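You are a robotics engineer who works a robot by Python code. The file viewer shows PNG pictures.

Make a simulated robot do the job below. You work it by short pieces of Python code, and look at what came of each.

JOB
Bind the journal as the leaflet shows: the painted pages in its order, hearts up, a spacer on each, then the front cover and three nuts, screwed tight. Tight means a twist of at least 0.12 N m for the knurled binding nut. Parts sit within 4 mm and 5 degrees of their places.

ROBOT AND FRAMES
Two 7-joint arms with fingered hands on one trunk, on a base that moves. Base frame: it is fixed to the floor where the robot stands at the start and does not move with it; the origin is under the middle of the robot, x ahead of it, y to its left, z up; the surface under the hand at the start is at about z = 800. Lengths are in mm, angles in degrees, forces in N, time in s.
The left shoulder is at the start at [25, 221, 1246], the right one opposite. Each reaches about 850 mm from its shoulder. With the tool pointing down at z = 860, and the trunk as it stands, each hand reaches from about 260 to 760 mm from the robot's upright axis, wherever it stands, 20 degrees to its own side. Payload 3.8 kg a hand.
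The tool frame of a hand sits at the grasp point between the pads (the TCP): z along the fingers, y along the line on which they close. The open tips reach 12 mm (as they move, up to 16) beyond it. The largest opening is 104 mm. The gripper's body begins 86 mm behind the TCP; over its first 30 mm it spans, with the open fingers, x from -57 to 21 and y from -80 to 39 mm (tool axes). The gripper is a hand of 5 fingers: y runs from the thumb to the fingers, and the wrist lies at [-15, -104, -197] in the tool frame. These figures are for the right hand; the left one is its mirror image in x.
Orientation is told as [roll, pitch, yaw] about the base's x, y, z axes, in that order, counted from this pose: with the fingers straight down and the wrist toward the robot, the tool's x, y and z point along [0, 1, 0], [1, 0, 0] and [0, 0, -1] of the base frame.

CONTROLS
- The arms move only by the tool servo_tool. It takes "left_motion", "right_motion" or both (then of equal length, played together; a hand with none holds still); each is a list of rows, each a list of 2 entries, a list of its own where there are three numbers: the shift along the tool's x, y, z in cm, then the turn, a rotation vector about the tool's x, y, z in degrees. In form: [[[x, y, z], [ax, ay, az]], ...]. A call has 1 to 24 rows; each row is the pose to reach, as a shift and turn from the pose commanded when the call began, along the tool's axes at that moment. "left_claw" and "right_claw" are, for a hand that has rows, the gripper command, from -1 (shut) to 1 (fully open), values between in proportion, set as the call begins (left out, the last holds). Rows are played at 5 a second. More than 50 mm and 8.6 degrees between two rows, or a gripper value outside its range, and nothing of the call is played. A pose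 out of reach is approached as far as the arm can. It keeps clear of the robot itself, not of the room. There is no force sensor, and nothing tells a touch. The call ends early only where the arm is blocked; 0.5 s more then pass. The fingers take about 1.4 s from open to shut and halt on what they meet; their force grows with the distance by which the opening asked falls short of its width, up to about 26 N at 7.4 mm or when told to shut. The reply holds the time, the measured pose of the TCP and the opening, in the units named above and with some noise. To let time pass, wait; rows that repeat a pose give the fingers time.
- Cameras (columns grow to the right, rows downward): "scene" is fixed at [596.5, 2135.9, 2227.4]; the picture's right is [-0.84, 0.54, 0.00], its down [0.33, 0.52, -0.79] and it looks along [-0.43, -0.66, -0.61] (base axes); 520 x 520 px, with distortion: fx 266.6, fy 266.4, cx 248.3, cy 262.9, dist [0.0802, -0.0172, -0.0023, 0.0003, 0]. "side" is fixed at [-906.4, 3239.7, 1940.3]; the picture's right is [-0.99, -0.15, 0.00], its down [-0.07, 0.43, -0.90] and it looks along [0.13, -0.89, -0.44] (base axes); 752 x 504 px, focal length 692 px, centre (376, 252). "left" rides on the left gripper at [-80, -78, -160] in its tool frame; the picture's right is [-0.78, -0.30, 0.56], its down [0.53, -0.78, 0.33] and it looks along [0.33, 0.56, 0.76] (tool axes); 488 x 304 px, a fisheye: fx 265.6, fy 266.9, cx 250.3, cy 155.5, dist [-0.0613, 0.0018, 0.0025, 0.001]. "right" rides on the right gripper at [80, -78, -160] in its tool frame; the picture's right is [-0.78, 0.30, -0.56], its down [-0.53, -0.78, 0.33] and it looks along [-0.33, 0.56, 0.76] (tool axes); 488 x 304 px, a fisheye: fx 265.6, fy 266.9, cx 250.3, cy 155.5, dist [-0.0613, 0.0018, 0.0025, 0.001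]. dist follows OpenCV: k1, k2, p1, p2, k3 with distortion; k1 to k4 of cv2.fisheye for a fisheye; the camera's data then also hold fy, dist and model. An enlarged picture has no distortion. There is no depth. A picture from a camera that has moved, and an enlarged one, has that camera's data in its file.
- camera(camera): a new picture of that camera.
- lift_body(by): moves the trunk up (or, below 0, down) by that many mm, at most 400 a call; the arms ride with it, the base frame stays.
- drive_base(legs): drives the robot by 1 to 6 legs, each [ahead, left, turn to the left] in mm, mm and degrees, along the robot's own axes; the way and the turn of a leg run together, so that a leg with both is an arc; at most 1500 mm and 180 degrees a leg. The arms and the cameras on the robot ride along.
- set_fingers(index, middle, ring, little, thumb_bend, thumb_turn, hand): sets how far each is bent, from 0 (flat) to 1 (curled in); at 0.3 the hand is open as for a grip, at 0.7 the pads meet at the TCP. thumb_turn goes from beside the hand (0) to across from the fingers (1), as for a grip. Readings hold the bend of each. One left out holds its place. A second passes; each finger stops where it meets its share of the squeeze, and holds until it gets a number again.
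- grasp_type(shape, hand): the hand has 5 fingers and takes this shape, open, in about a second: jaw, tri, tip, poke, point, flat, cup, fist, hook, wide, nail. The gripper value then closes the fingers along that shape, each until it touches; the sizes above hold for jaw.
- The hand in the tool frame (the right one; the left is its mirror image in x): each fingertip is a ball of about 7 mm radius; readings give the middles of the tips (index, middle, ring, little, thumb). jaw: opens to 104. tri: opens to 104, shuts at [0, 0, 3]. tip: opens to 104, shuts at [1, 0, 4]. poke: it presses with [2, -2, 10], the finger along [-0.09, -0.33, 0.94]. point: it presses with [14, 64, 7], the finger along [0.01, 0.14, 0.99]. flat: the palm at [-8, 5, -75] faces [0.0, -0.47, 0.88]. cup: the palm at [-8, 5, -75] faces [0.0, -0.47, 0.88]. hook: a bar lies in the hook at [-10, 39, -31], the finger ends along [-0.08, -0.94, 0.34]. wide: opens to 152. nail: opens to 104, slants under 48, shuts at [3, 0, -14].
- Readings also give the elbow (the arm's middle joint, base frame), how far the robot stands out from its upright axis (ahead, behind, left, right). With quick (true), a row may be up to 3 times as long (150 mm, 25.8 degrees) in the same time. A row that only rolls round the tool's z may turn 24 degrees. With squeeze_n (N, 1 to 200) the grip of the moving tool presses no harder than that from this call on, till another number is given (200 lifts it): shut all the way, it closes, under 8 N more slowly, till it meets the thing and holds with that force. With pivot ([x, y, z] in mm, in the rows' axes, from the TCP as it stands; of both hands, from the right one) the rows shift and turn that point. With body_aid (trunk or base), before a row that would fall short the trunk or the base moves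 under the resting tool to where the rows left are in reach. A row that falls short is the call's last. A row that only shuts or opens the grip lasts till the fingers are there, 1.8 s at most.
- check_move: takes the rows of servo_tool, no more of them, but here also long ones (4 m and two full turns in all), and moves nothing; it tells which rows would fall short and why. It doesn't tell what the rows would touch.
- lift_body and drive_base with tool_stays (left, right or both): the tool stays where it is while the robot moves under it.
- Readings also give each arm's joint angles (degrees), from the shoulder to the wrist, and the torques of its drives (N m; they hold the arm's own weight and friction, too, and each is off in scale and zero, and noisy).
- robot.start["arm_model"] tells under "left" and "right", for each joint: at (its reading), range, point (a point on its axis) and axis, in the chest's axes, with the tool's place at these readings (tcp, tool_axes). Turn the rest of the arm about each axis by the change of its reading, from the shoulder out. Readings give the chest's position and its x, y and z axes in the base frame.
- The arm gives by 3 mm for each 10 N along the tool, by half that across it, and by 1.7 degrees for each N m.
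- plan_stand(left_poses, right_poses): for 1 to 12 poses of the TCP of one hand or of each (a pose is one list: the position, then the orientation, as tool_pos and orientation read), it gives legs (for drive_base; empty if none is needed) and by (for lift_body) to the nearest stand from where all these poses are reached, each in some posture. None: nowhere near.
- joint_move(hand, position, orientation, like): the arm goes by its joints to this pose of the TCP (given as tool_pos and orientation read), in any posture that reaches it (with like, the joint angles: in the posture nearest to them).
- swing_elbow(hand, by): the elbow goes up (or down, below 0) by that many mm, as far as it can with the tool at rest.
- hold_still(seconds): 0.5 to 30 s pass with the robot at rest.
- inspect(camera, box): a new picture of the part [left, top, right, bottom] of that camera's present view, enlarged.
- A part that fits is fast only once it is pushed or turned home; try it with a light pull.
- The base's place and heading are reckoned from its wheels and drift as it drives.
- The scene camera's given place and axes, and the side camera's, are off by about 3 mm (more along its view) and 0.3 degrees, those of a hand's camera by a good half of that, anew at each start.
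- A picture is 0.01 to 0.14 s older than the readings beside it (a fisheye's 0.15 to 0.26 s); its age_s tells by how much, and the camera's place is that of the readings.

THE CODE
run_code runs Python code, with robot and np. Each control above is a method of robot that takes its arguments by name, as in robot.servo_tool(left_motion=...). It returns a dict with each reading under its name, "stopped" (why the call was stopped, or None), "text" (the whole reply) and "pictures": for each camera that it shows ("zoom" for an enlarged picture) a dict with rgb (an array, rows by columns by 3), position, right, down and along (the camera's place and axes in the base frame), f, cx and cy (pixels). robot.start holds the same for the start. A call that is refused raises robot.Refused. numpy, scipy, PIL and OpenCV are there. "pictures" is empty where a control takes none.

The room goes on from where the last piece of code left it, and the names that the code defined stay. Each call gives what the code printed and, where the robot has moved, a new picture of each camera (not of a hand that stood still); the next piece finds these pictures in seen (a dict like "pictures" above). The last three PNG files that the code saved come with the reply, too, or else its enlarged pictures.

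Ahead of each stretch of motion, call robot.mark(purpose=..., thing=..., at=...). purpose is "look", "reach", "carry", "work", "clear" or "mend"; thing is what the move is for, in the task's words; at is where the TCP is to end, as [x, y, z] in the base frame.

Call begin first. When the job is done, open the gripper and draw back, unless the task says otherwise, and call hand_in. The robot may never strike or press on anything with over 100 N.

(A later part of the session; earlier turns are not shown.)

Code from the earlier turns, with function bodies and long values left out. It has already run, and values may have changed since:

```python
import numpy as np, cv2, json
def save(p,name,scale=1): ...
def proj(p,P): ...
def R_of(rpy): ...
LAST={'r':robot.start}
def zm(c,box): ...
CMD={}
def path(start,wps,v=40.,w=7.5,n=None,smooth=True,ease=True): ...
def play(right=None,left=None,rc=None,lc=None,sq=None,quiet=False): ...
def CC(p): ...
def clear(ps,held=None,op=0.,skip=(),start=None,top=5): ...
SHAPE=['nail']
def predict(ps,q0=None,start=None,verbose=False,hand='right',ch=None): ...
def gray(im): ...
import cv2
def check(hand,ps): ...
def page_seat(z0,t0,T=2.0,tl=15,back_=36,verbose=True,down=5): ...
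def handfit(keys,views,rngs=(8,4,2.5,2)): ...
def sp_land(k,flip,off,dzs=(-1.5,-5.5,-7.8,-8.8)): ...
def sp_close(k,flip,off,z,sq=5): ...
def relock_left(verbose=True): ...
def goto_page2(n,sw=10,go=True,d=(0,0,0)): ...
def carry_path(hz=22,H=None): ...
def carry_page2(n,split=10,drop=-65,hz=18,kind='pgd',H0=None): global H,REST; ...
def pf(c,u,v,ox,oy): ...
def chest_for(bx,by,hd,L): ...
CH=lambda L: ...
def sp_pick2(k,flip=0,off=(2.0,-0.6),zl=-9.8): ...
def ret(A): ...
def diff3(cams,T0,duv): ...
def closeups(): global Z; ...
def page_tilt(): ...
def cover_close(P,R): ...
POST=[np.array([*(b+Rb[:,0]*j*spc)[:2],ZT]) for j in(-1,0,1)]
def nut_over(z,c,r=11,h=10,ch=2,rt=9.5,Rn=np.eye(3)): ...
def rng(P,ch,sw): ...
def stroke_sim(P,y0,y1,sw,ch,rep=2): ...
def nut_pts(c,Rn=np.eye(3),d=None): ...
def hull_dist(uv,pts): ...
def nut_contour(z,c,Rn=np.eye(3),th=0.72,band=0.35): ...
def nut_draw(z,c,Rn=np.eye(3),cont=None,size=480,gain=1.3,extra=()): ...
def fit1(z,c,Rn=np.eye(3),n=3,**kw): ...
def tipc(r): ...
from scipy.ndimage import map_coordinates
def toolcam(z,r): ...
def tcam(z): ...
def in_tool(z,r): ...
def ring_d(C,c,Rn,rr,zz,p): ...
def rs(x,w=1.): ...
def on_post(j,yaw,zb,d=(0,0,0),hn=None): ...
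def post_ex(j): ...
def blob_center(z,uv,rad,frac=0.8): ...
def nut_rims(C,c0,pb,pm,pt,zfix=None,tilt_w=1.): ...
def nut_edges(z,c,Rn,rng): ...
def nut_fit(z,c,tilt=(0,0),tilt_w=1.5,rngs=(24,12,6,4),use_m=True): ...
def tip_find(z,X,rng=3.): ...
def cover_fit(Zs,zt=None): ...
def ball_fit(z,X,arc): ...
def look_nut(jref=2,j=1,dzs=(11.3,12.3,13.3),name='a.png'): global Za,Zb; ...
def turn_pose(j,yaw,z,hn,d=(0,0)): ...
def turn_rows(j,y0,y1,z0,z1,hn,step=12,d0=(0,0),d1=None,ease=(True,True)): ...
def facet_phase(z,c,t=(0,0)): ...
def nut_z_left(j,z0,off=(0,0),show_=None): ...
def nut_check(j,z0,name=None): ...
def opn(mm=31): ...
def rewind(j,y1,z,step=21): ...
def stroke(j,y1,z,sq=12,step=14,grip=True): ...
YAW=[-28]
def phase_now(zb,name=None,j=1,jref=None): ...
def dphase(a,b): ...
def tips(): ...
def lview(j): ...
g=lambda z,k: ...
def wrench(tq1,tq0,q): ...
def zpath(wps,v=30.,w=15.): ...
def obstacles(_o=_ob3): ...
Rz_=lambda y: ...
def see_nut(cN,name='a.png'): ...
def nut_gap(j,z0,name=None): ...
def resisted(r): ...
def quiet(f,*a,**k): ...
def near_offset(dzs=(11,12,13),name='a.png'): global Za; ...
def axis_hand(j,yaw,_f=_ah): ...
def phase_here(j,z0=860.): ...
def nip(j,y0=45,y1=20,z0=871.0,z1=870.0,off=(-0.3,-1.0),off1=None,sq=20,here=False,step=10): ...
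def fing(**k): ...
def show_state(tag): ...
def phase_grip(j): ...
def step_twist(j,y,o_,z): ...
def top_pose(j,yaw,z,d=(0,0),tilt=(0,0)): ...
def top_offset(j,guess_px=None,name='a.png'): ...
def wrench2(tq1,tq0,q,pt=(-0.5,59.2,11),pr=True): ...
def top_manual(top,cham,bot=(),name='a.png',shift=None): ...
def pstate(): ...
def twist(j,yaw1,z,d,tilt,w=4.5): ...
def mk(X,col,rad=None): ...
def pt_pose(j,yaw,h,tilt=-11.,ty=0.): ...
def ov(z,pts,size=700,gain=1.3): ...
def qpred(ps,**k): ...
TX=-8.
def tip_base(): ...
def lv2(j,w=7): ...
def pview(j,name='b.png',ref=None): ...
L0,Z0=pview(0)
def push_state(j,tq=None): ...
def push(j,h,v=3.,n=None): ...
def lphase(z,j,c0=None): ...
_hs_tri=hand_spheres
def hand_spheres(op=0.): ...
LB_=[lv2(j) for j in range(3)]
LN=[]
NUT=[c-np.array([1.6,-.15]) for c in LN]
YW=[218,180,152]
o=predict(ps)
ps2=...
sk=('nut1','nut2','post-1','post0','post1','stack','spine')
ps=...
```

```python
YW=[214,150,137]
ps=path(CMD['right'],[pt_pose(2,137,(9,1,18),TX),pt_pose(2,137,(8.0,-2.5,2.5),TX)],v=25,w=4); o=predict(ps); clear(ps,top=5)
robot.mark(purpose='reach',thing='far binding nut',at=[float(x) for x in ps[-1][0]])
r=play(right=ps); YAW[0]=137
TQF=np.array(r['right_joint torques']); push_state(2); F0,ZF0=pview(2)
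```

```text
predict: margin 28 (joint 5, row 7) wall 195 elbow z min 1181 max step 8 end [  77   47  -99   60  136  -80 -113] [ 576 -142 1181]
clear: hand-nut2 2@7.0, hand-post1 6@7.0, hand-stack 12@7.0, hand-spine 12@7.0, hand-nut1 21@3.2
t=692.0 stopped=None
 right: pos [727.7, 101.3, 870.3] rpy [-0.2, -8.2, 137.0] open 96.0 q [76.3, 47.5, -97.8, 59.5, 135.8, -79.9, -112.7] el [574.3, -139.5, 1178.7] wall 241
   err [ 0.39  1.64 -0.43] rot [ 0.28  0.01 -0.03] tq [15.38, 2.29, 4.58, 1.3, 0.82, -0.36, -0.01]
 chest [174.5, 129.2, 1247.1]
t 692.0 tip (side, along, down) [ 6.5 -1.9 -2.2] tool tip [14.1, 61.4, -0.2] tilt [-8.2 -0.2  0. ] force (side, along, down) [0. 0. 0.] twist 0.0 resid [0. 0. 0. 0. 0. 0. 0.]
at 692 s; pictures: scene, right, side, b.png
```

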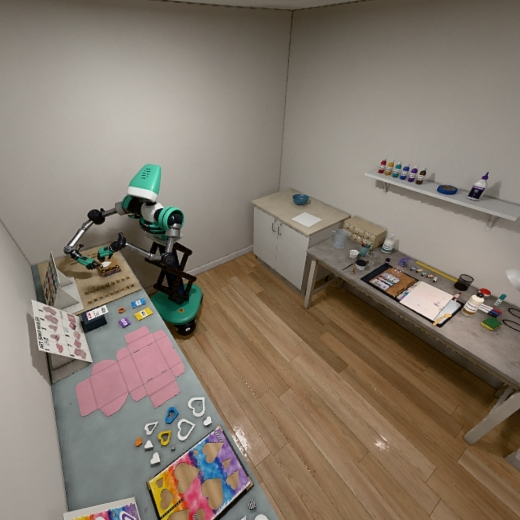

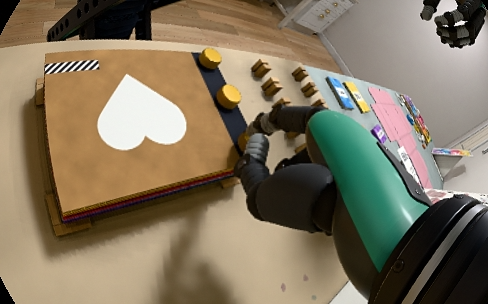

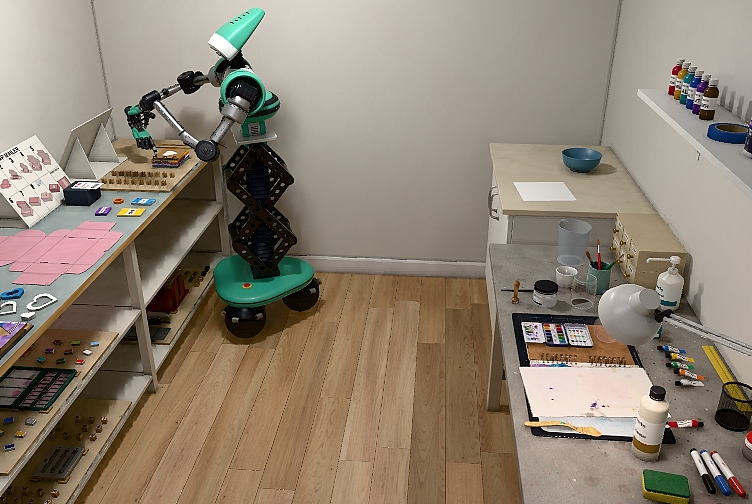

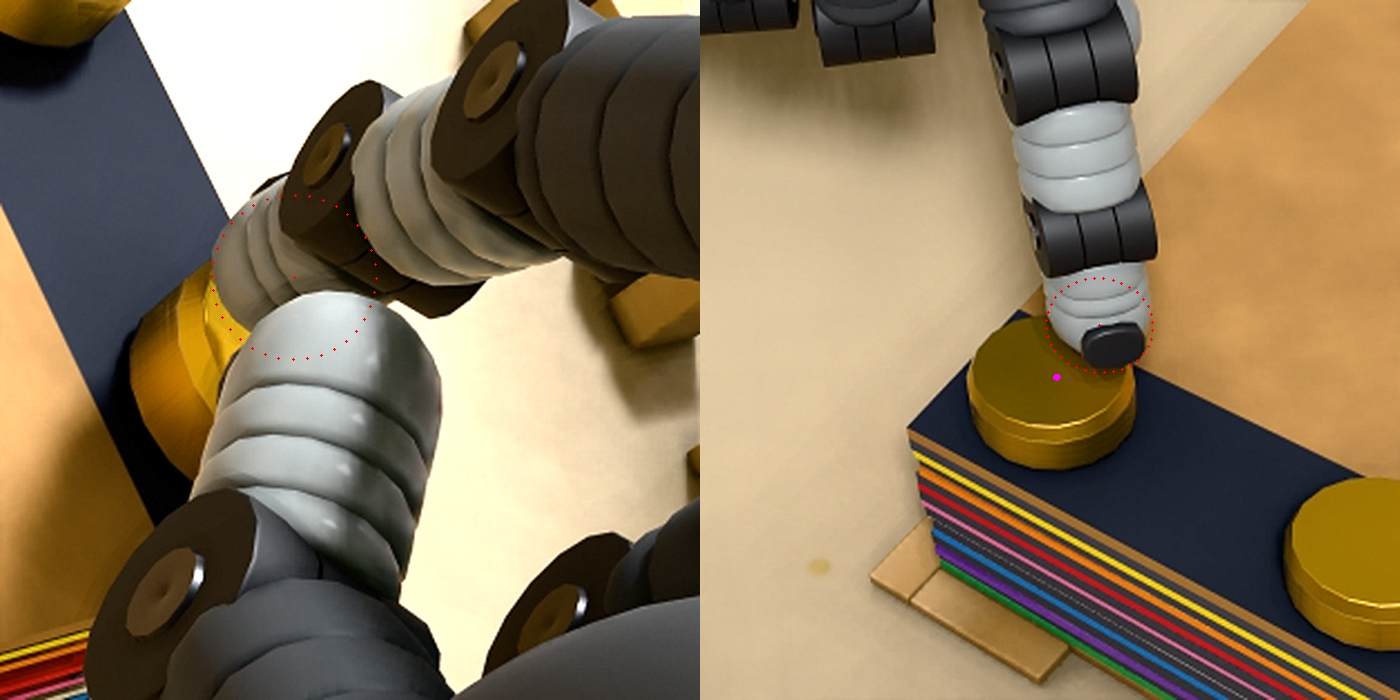

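```python
def ball_fit3(z,X,arc,rng=2.5,rads=(6.4,6.7,7.0)):
    C=CC(z); im=cv2.GaussianBlur(z['rgb'].astype(np.float32),(0,0),1.0); d=X-C['position']; d/=np.linalg.norm(d)
    e1=np.array(C['right'])-d*(d@np.array(C['right'])); e1/=np.linalg.norm(e1); e2=np.cross(d,e1)
    a=np.radians(np.arange(arc[0],arc[1],4)); U=np.cos(a)[:,None]*e1+np.sin(a)[:,None]*e2; best=(-1,)
    G=np.array([(p,q) for p in np.arange(-rng,rng+.01,.1) for q in np.arange(-rng,rng+.01,.1)]); O=G[:,:1]*e1+G[:,1:]*e2
    for rad in rads:
        def smp(rr):
            uv=np.asarray(proj(C,(X+O[:,None]+rr*U[None]).reshape(-1,3)))-.5
            return map_coordinates(im[...,2],[uv[:,1],uv[:,0]],order=1,mode='nearest').reshape(len(O),-1)
        sc=np.sqrt(np.abs(smp(rad-.25)-smp(rad+.25))).mean(1); i=sc.argmax()
        if sc[i]>best[0]: best=(sc[i],X+O[i],rad)
    return best[1],best[2],d
def tri_tip(j,L,Zr,T,Tc,yaw,name='b.png',arcL=(85,200),arcR=(125,250),rads=(6.8,)):
    Rh=R_of([0,0,yaw]); cL,t,E,nL=nut_fit(L,[*LN[j],860],rngs=(16,10,6,4),tilt_w=10)
    bL,rL,dL=ball_fit3(L,T+np.r_[cL[:2]-NUT[j],0],arcL,rads=rads); bR,rR,dR=ball_fit3(Zr,Tc,arcR,rads=rads)
    g0=bR-(bL-cL); cR,t2,E2,nR=nut_fit(Zr,g0,rngs=(16,10,6,4),tilt_w=10)
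    A=np.vstack([np.eye(3)-np.outer(dL,dL),np.eye(3)-np.outer(dR,dR)]); b=np.r_[A[:3]@(bL-cL),A[3:]@(bR-cR)]
    o=np.linalg.lstsq(A,b,rcond=None)[0]; print('left',(Rh.T@(bL-cL-[0,0,17])).round(1),nL,'right',(Rh.T@(bR-cR-[0,0,17])).round(1),nR,'both',(Rh.T@(o-[0,0,17])).round(1),'resid',np.linalg.norm(A@o-b).round(2))
    ims=[]
    for z,c,bb,rr in((Zr,cR,bR,rR),(L,cL,bL,rL)):
        C=CC(z); d=bb-C['position']; d/=np.linalg.norm(d); e1=np.cross(d,[0,0,1]); e1/=np.linalg.norm(e1); e2=np.cross(d,e1); a=np.radians(np.arange(0,360,10))
        ims.append(nut_draw(z,c,size=700,gain=1.5,extra=[(bb+rr*(np.cos(a)[:,None]*e1+np.sin(a)[:,None]*e2),(255,0,255))]))
    save(np.hstack(ims),name,1); return Rh.T@(o-[0,0,17])
def tip_cam(Zr):
    r=LAST['r']; Rm=R_of(r['right_orientation']); return Zr['position']-Rm@[80,-78,-160]+Rm@r['right_fingertips'][0]
h=tri_tip(2,F0,ZF0,tip_base(),tip_cam(ZF0),137)
Rm_=R_of([-0.1,-7.9,150]); sv=NUT[0].copy(); NUT[0]=np.array([576.6,132.1]); h0=tri_tip(0,L0,Z0,np.array([573.8,123.8,879.1]),Z0['position']+Rm_@(np.array([14.4,62.5,.2])-[80,-78,-160]),150,name='c.png'); NUT[0]=sv
```

```text
left [ 7.8 -3.2 -3.2] 91 right [ 6.8  0.2 -3.2] 32 both [ 7.7 -1.9 -5. ] resid 0.05
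left [ 8.8 -3.8 -3.2] 67 right [ 7.7 -1.9 -3.2] 28 both [ 8.3 -3.2 -4.4] resid 0.1
at 692 s; pictures: b.png, c.png
```

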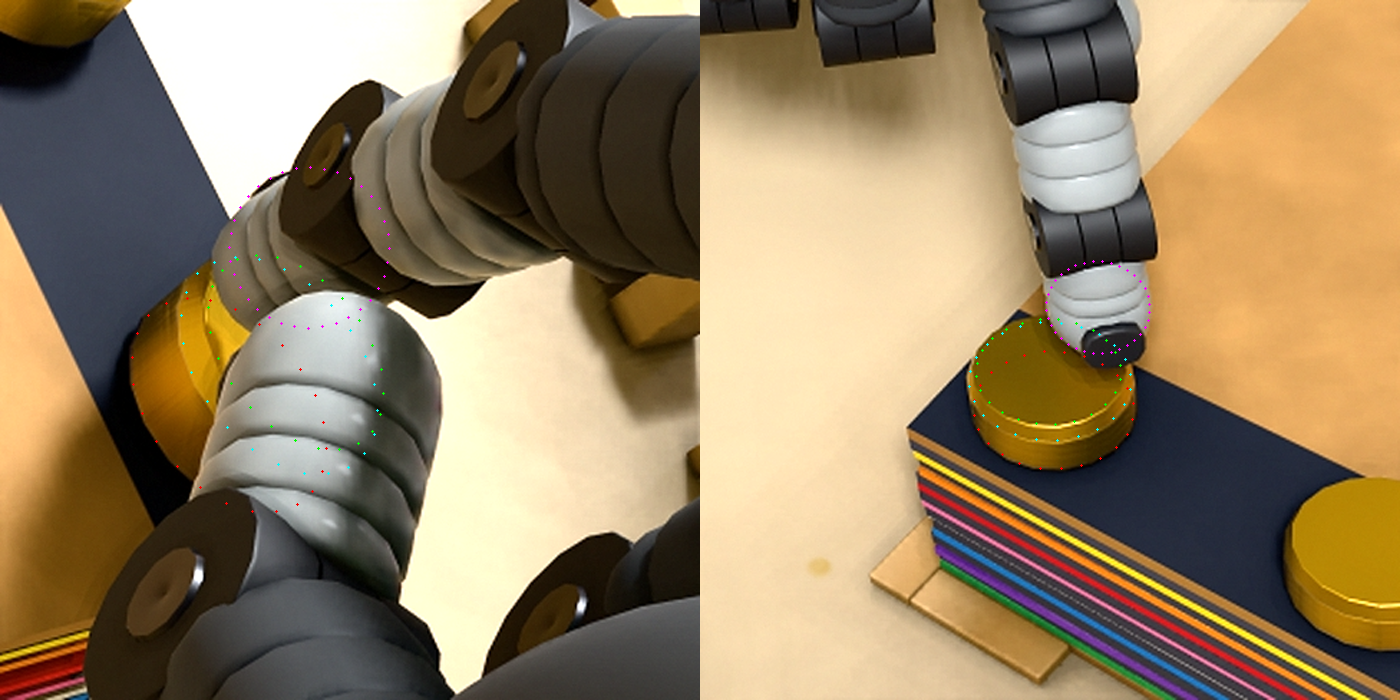

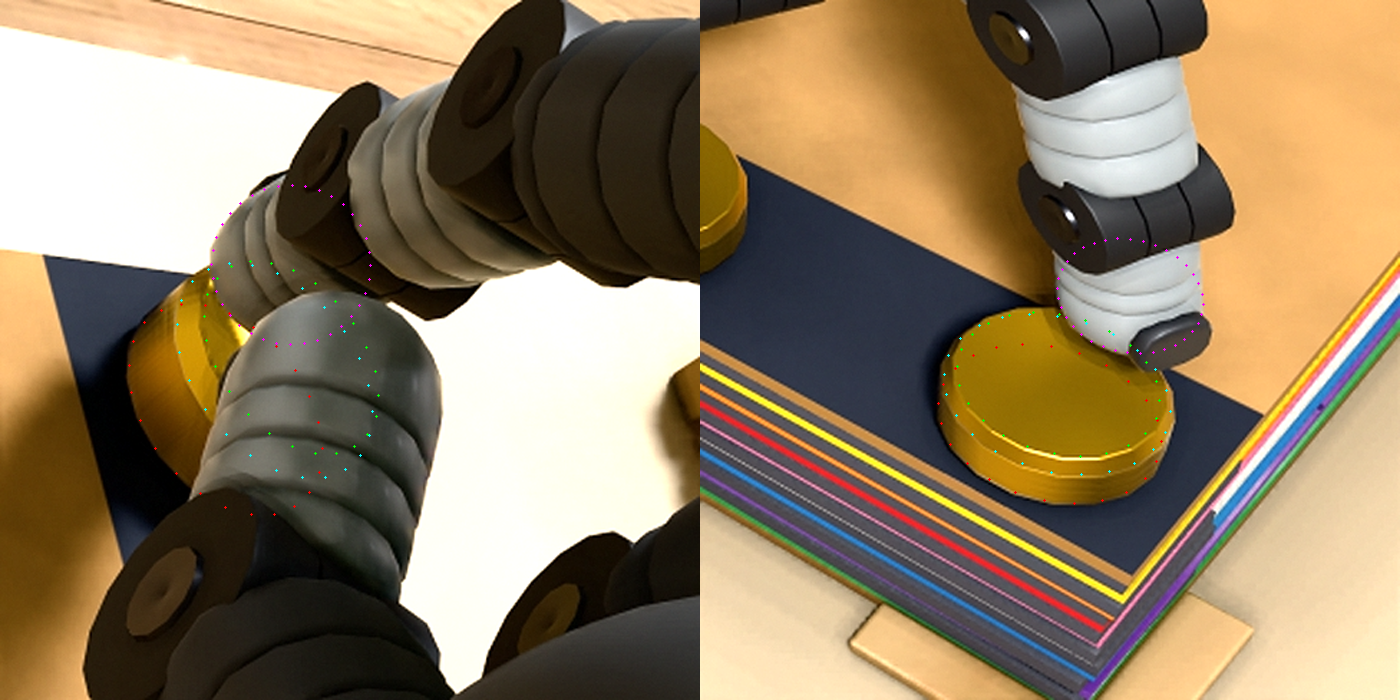

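```python
robot.mark(purpose='work',thing='far binding nut',at=[float(x) for x in pt_pose(2,137,(9,8,-27),TX)[0]])
ps=path(CMD['right'],[pt_pose(2,137,(8.3,-2.5,-2.5),TX),pt_pose(2,137,(8.5,0.3,-11),TX)],v=3.5); r=play(right=ps,quiet=True); push_state(2)
F1,ZF1=pview(2)
def ltip(j,L,name='b.png',ref=None,arc=(85,200)):
    Rh=R_of([0,0,YAW[0]]); cL,t,E,nL=nut_fit(L,[*LN[j],860],rngs=(16,10,6,4),tilt_w=10); T=tip_base()
    b,rr,d=ball_fit3(L,np.r_[T[:2]+cL[:2]-NUT[j],876.3],arc,rads=(6.8,)); b=b+d*(876.3-b[2])/d[2]
    print('left camera: tip (side, along)',(Rh.T@(b-cL))[:2].round(1),'nut',cL[:2].round(1),nL,'facets',facet_phase(L,cL,t)); return cL,b
def unwrap(z,j,nm=''):
    c,t,E,n=nut_fit(z,[*LN[j],860],rngs=(16,10,6,4),tilt_w=10); C=CC(z); a0=np.degrees(np.arctan2(*(C['position']-c)[1::-1]))
    az=np.radians(np.arange(-70,70,.1)+round(a0/10)*10); hz=np.arange(12,-2,-.1); rr=np.interp(hz,[0,6.9,10,12],[11.1,11.1,10.2,7]); zz=np.minimum(hz,10)
    X=np.stack([c[0]+rr[:,None]*np.cos(az),c[1]+rr[:,None]*np.sin(az),c[2]+zz[:,None]+0*az],-1).reshape(-1,3)
    uv=np.asarray(proj(C,X)).reshape(len(hz),len(az),2).astype(np.float32)-.5
    im=np.clip(cv2.remap(z['rgb'],uv[...,0],uv[...,1],cv2.INTER_CUBIC)*1.6,0,255).astype(np.uint8); cv2.putText(im,nm,(5,20),0,.7,(255,255,255),2); return im
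ltip(2,F1); save(np.vstack([np.hstack([g(ZF1,1.5),g(F1,1.5)]),unwrap(F0,2,'0'),unwrap(F1,2,'1')]),'b.png',1)
```

```text
t 693.6 tip (side, along, down) [7.9 0.3 2.4] tool tip [14.5, 62.3, -0.2] tilt [-9.6 -0.2  0.2] force (side, along, down) [ 0.9  5.9 12.7] twist 0.046 resid [-0.1  -0.45  0.03 -0.39  0.03 -0.05 -0.03]
left camera: tip (side, along) [7.6 0.6] nut [678.5 139.1] 91 facets (np.float64(20.5), np.float64(0.98), np.float64(1.27))
at 694 s; pictures: scene, right, side, b.png
```

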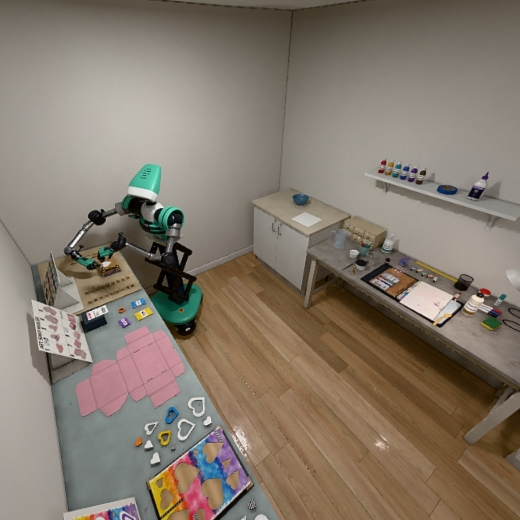

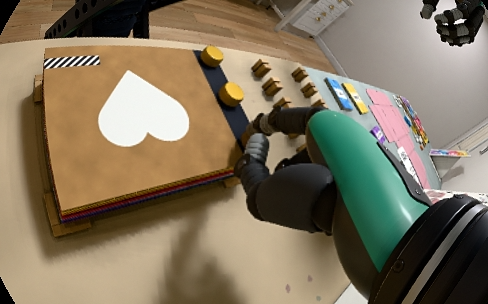

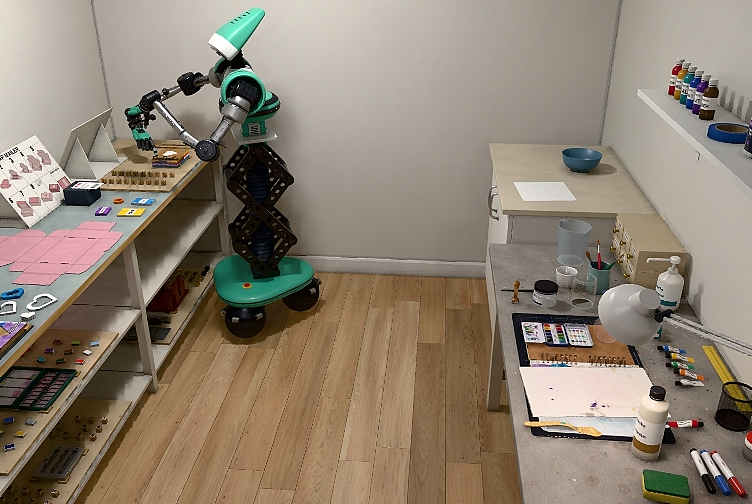

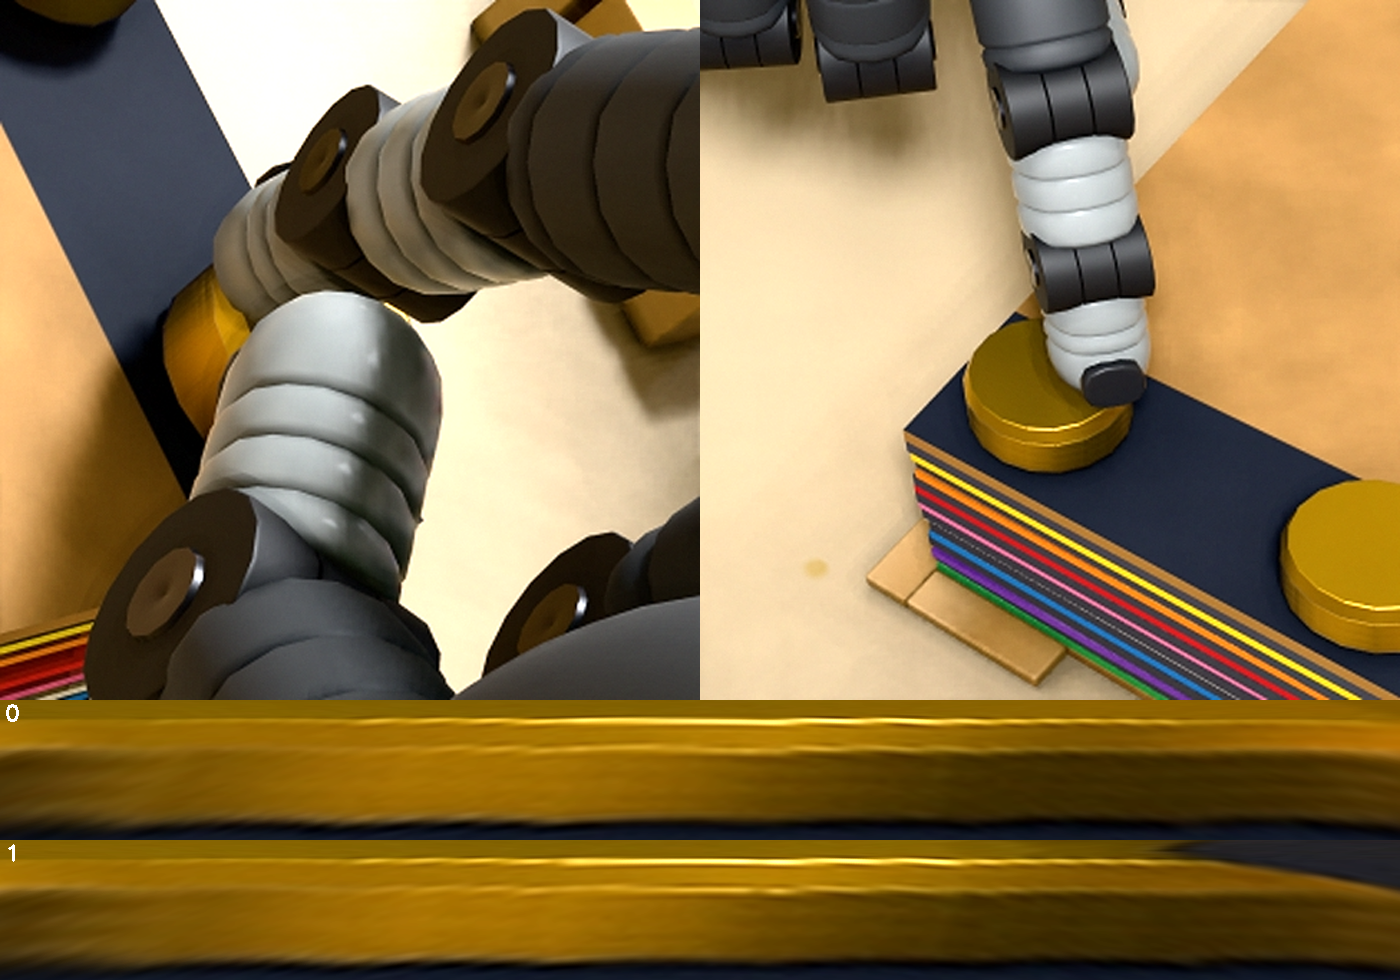

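```python
push(2,(8.5,2.9,-21),v=3.6)
F2,ZF2=pview(2); ltip(2,F2); save(np.vstack([np.hstack([g(ZF2,1.5),g(F2,1.5)]),unwrap(F0,2,'0'),unwrap(F1,2,'1'),unwrap(F2,2,'2')]),'b.png',1)
```

```text
t 695.1 tip (side, along, down) [6.5 1.4 3.6] tool tip [13.4, 63.7, -0.9] tilt [-11.4  -0.3   0.2] force (side, along, down) [ 0.3 12.6 25.6] twist 0.082 resid [-0.73 -0.63  0.72 -0.52 -0.02 -0.1  -0.09]
left camera: tip (side, along) [7.6 1.6] nut [678.5 139.7] 93 facets (np.float64(2.0), np.float64(0.94), np.float64(1.27))
at 695 s; pictures: scene, right, side, b.png
```

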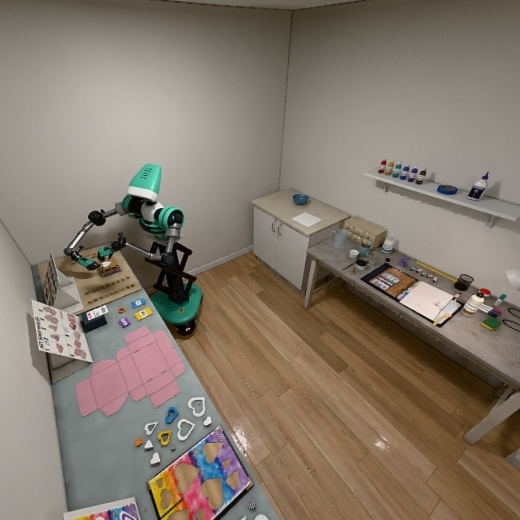

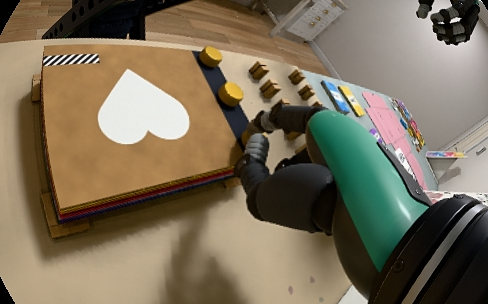

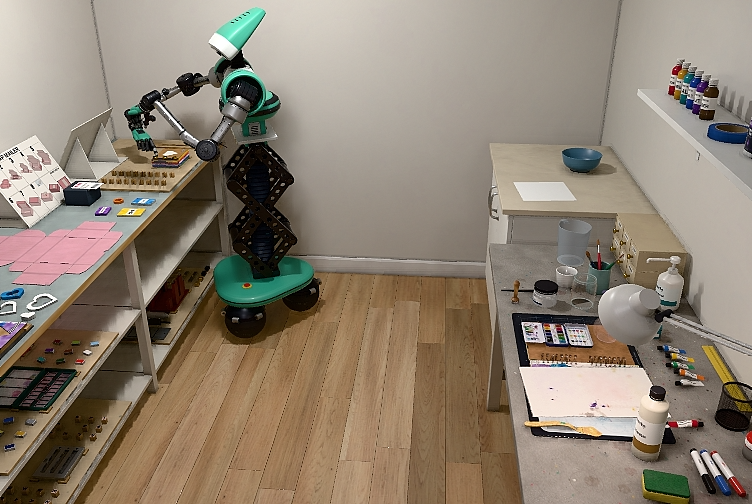

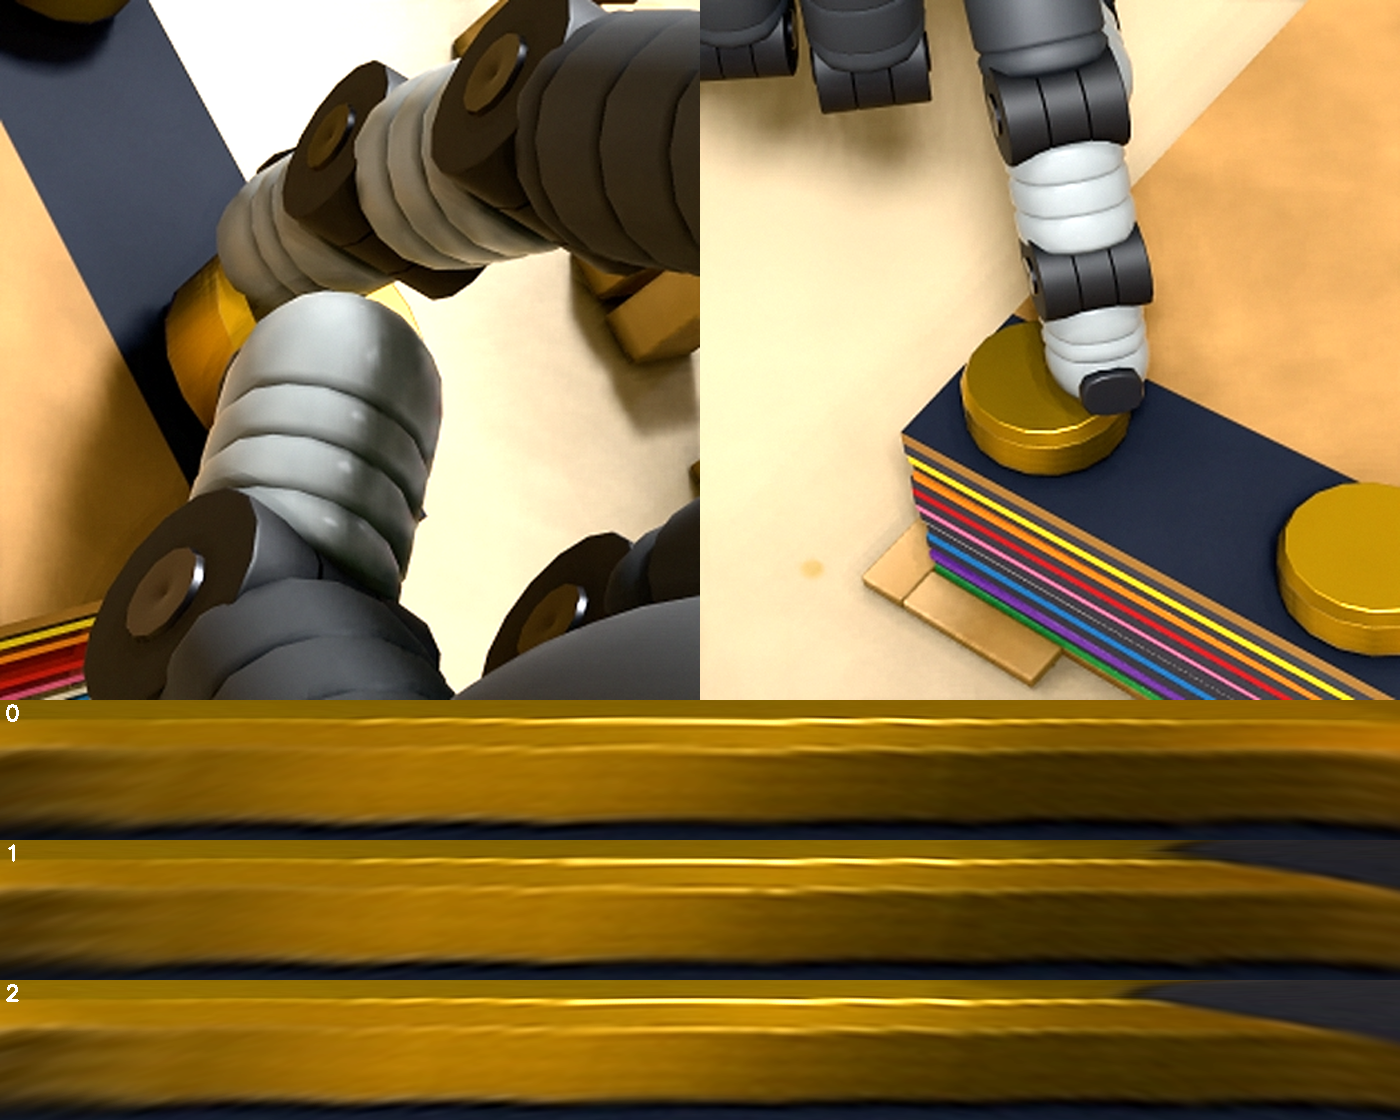

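```python
push(2,(8.3,4.0,-31),v=3.4)
F3,ZF3=pview(2); ltip(2,F3); save(np.vstack([np.hstack([g(ZF3,1.5),g(F3,1.5)]),unwrap(F0,2,'0'),unwrap(F2,2,'2'),unwrap(F3,2,'3')]),'b.png',1)
```

```text
t 696.6 tip (side, along, down) [7.7 3.2 3.3] tool tip [13.9, 64.7, -1.1] tilt [-13.   -0.4   0.1] force (side, along, down) [-0.1 17.1 37.4] twist 0.131 resid [-0.45 -0.76  0.36 -0.67  0.   -0.09 -0.05]
left camera: tip (side, along) [7.6 2.6] nut [678.2 140.4] 89 facets (np.float64(2.5), np.float64(0.99), np.float64(1.24))
at 697 s; pictures: scene, side, b.png
```

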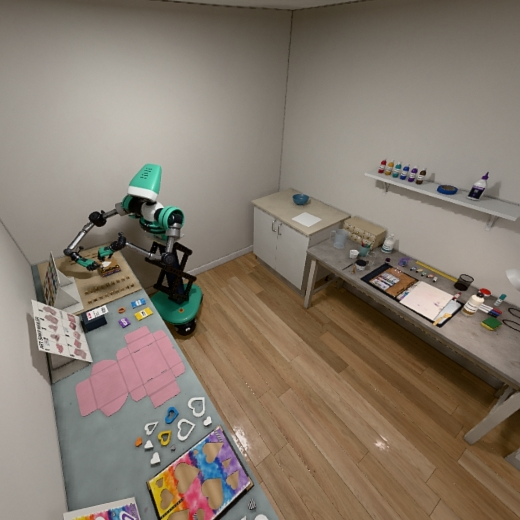

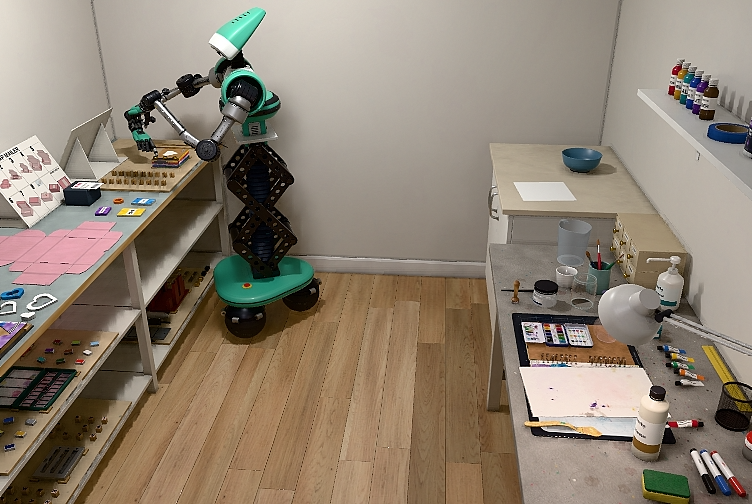

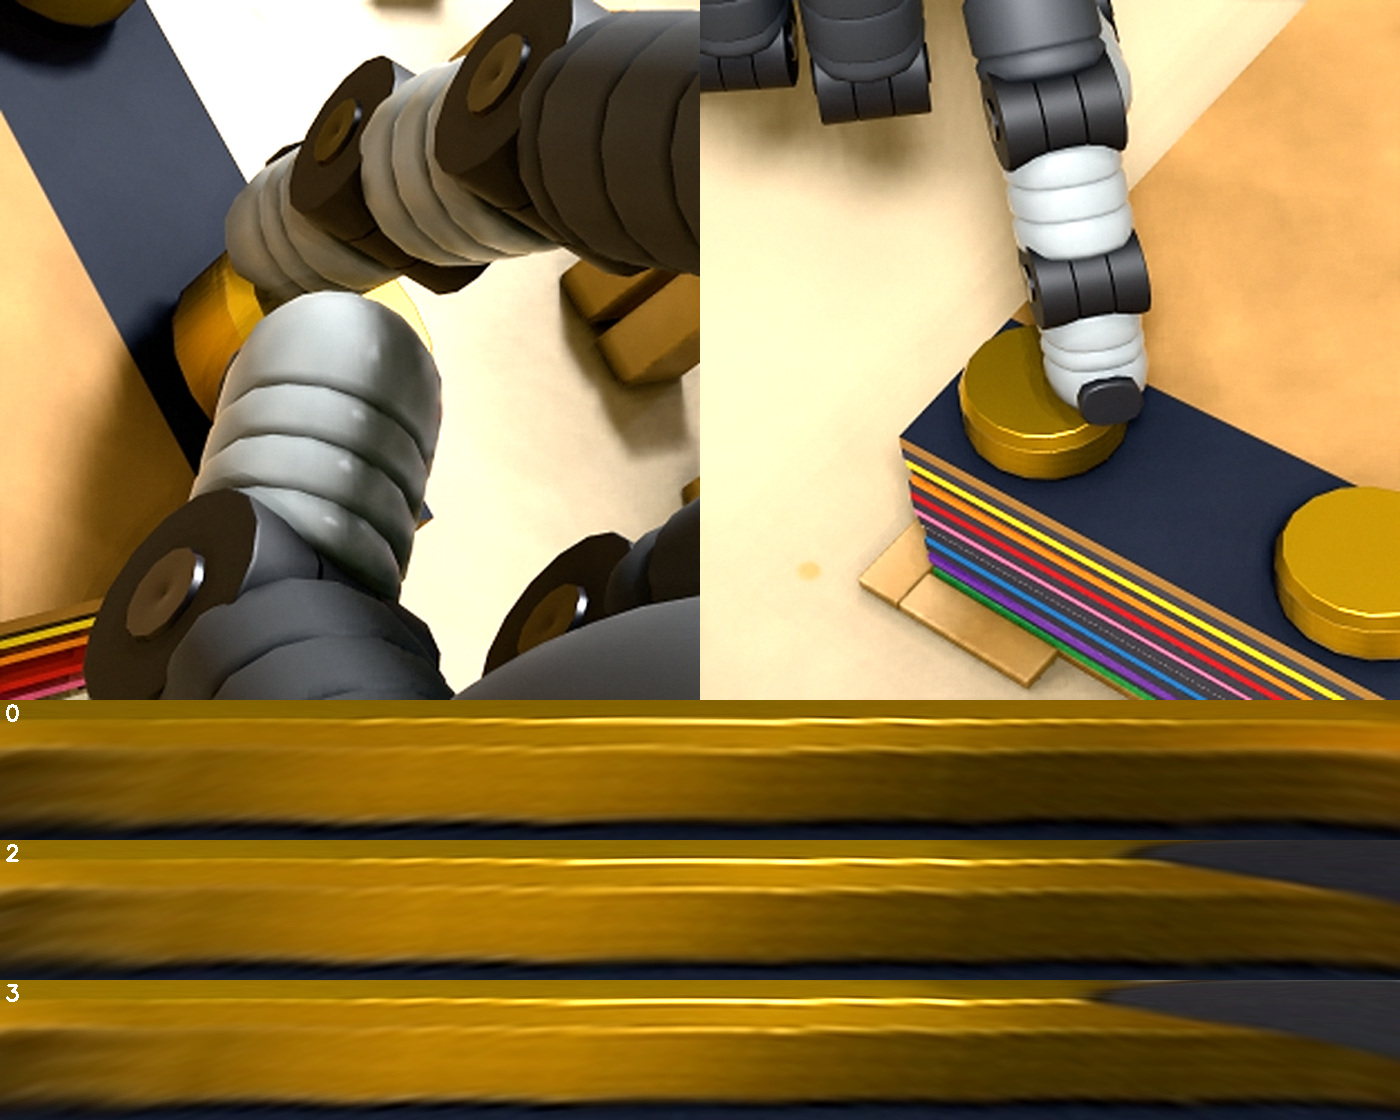

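```python
push(2,(7.8,5.2,-37),v=3.2)
F4,ZF4=pview(2); ltip(2,F4); save(np.vstack([np.hstack([g(ZF4,1.5),g(F4,1.5)]),unwrap(F0,2,'0'),unwrap(F3,2,'3'),unwrap(F4,2,'4')]),'b.png',1)
```

```text
!!! time: 697.6
left_tool_pos: [620.5, 322.2, 1082.6]
left_orientation: [-14.9, -14.7, -19.9]
left_opening: 11.6
left_shape: jaw
left_bend: [0.65, 0.66, 0.65, 0.65, 0.65, 1.0]
left_fingertips: [[-6.0, 13.3, 4.7], [11.0, 12.4, 3.4], [26.9, 14.3, -0.7], [43.2, 17.0, -12.3], [0.5, -13.5, 3.2]]
left_joint angles: [36.4, 13.1, -23.0, 112.0, 50.9, -83.6, 2.7]
left_joint torques: [13.24, -2.05, 3.38, 4.63, 0.43, 0.87, -0.03]
left_elbow: [254.2, 476.1, 1021.2]
right_tool_pos: [723.7, 107.0, 861.5]
right_orientation: [-0.3, -16.2, 137.3]
right_opening: 95.7
right_shape: point
right_bend: [0.33, 1.0, 1.0, 1.0, 0.98, 0.87]
right_fingertips: [[13.8, 55.6, 2.3], [-8.5, -7.3, -57.6], [-25.9, -9.7, -62.5], [-37.0, -9.8, -67.0], [18.5, 30.8, -26.8]]
right_joint angles: [72.1, 42.2, -95.7, 47.4, 142.3, -87.1, -119.7]
right_joint torques: [11.78, 1.17, 1.94, 0.53, -0.3, 1.16, -0.28]
right_elbow: [576.0, -116.9, 1158.6]
right joints allow a turn about the tool's z of: [80.0, -60.0]
trunk travel left (down, up): [-320.0, 137.0]
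robot x, y, heading: [188.4, 136.2, 25.4]
stands out: [598.0, 393.0, 340.0, 449.0]
chest position: [173.5, 129.1, 1248.5]
chest axes: [[0.9027, 0.4271, -0.0517], [-0.4277, 0.9039, -0.0007], [0.0464, 0.0228, 0.9987]]
stopped in row 2 (right hand): the arm was blocked; the commanded pose is now the measured one
Traceback (most recent call last):
  File "code293", line 1, in <module>
    push(2,(7.8,5.2,-37),v=3.2)
    ~~~~^^^^^^^^^^^^^^^^^^^^^^^
  File "code280", line 9, in push
    ps=path(CMD['right'],[pt_pose(j,YAW[0],h,TX)],v=v,n=n); r=play(right=ps,quiet=True); return push_state(j)
                                                              ~~~~^^^^^^^^^^^^^^^^^^^^^
  File "code25", line 42, in play
    print('!!!',r['text']); raise RuntimeError('stopped')
                            ^^^^^^^^^^^^^^^^^^^^^^^^^^^^^
RuntimeError: stopped
at 698 s; pictures: scene, right, left, side
```

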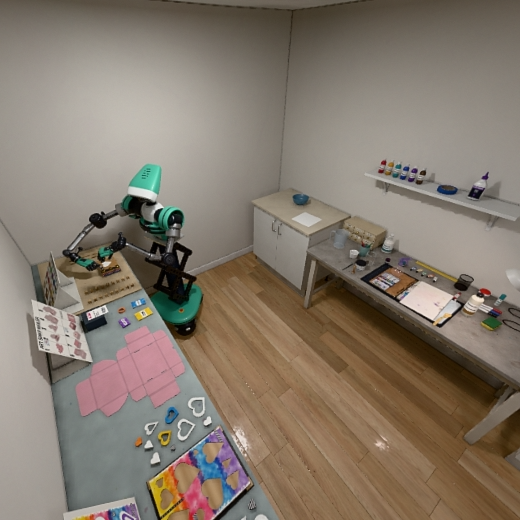

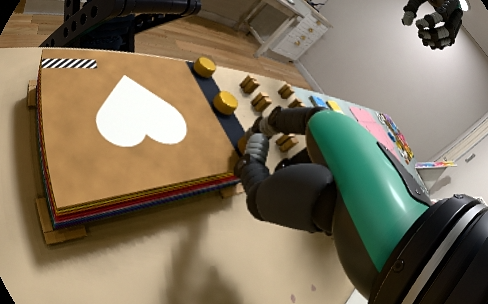

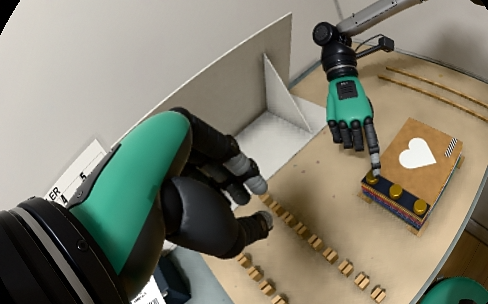

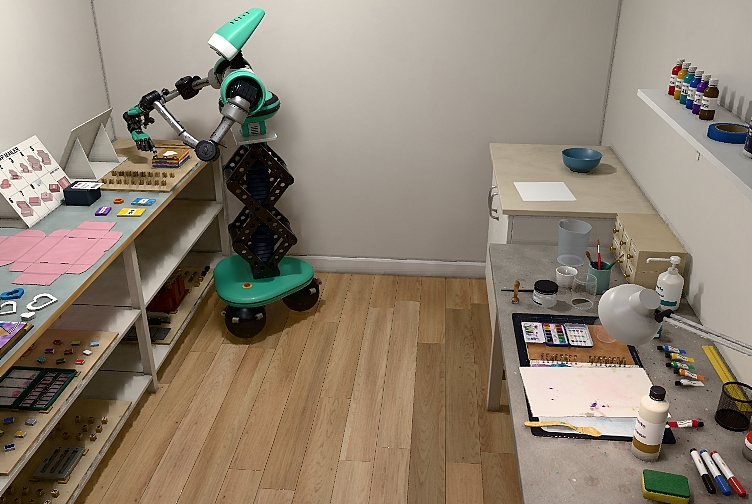

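```python
r=LAST['r']; CMD['right']=(np.array(r['right_tool_pos'],float),R_of(r['right_orientation'])); push_state(2)
F4,ZF4=pview(2); ltip(2,F4); LW2=zm('left',[345,120,475,250])
save(np.vstack([np.hstack([g(LW2,1.3),g(F4,1.5)]),unwrap(F0,2,'0'),unwrap(F3,2,'3'),unwrap(F4,2,'4')]),'b.png',1)
```

```text
t 697.6 tip (side, along, down) [ 5.1 -1.8  2.3] tool tip [13.8, 55.6, 2.3] tilt [-16.2  -0.3  -0.3] force (side, along, down) [-2.   1.2  9.9] twist 0.003 resid [-0.02 -0.18 -0.46 -0.45  0.18 -0.03 -0.07]
left camera: tip (side, along) [ 7.6 -2.1] nut [678.5 140.1] 91 facets (np.float64(1.5), np.float64(0.98), np.float64(1.31))
at 698 s; pictures: b.png
```

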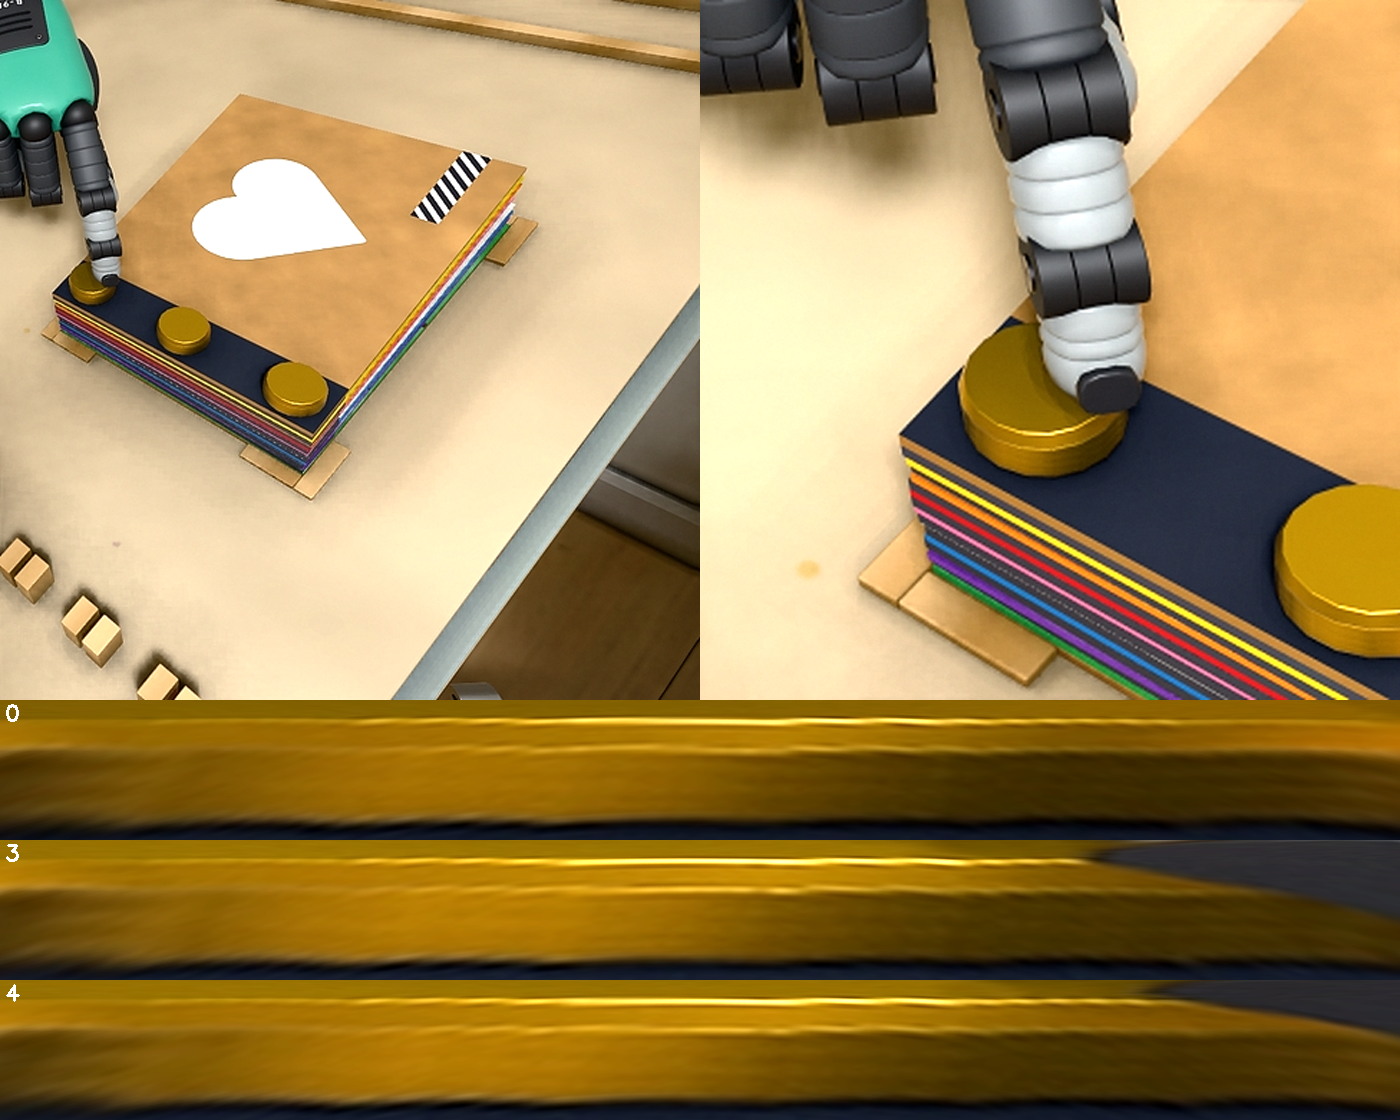

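```python
TX=-7.
P0,R0_=CMD['right']
ps=path(CMD['right'],[(P0+[0,0,12],R0_),pt_pose(2,141,(8,4,14),-11),pt_pose(1,150,(8.3,-6,11),TX),pt_pose(1,150,(8.3,-4.5,1.0),TX)],v=16,w=4); o=predict(ps); clear(ps[1:],top=6,start=ps[0])
robot.mark(purpose='reach',thing='middle binding nut',at=[float(x) for x in ps[-1][0]])
r=play(right=ps); YAW[0]=150
TQF=np.array(r['right_joint torques']); push_state(1); M0,ZM0=pview(1); h=tri_tip(1,M0,ZM0,tip_base(),tip_cam(ZM0),150)
```

```text
predict: margin 22 (joint 5, row 1) wall 235 elbow z min 1165 max step 7 end [  78   48 -100   68  131  -82 -116] [ 577 -143 1186]
clear: hand-nut1 1@6.0, hand-post0 5@6.0, hand-stack 11@6.0, hand-spine 11@6.0, hand-nut2 12@0.2, hand-post1 16@0.2
t=699.6 stopped=None
 right: pos [689.4, 105.3, 868.7] rpy [0.3, -5.5, 149.4] open 95.7 q [78.8, 47.8, -101.4, 68.5, 130.8, -80.7, -114.8] el [575.0, -142.1, 1191.5] wall 239
   err [ 2.88 -2.17 -1.59] rot [-1.01 -1.14 -0.57] tq [10.54, 0.27, 2.79, 1.8, -0.11, -0.03, -0.14]
 chest [173.3, 128.3, 1250.1]
t 699.6 tip (side, along, down) [ 8.  -6.2  1.8] tool tip [14.0, 63.2, -0.4] tilt [-5.5  0.3  0.6] force (side, along, down) [0. 0. 0.] twist 0.0 resid [0. 0. 0. 0. 0. 0. 0.]
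left [ 6.7 -7.   1.7] 70 right [ 7.  -7.6  1.7] 30 both [ 6.8 -7.2  2.1] resid 0.02
at 700 s; pictures: scene, right, side, b.png
```

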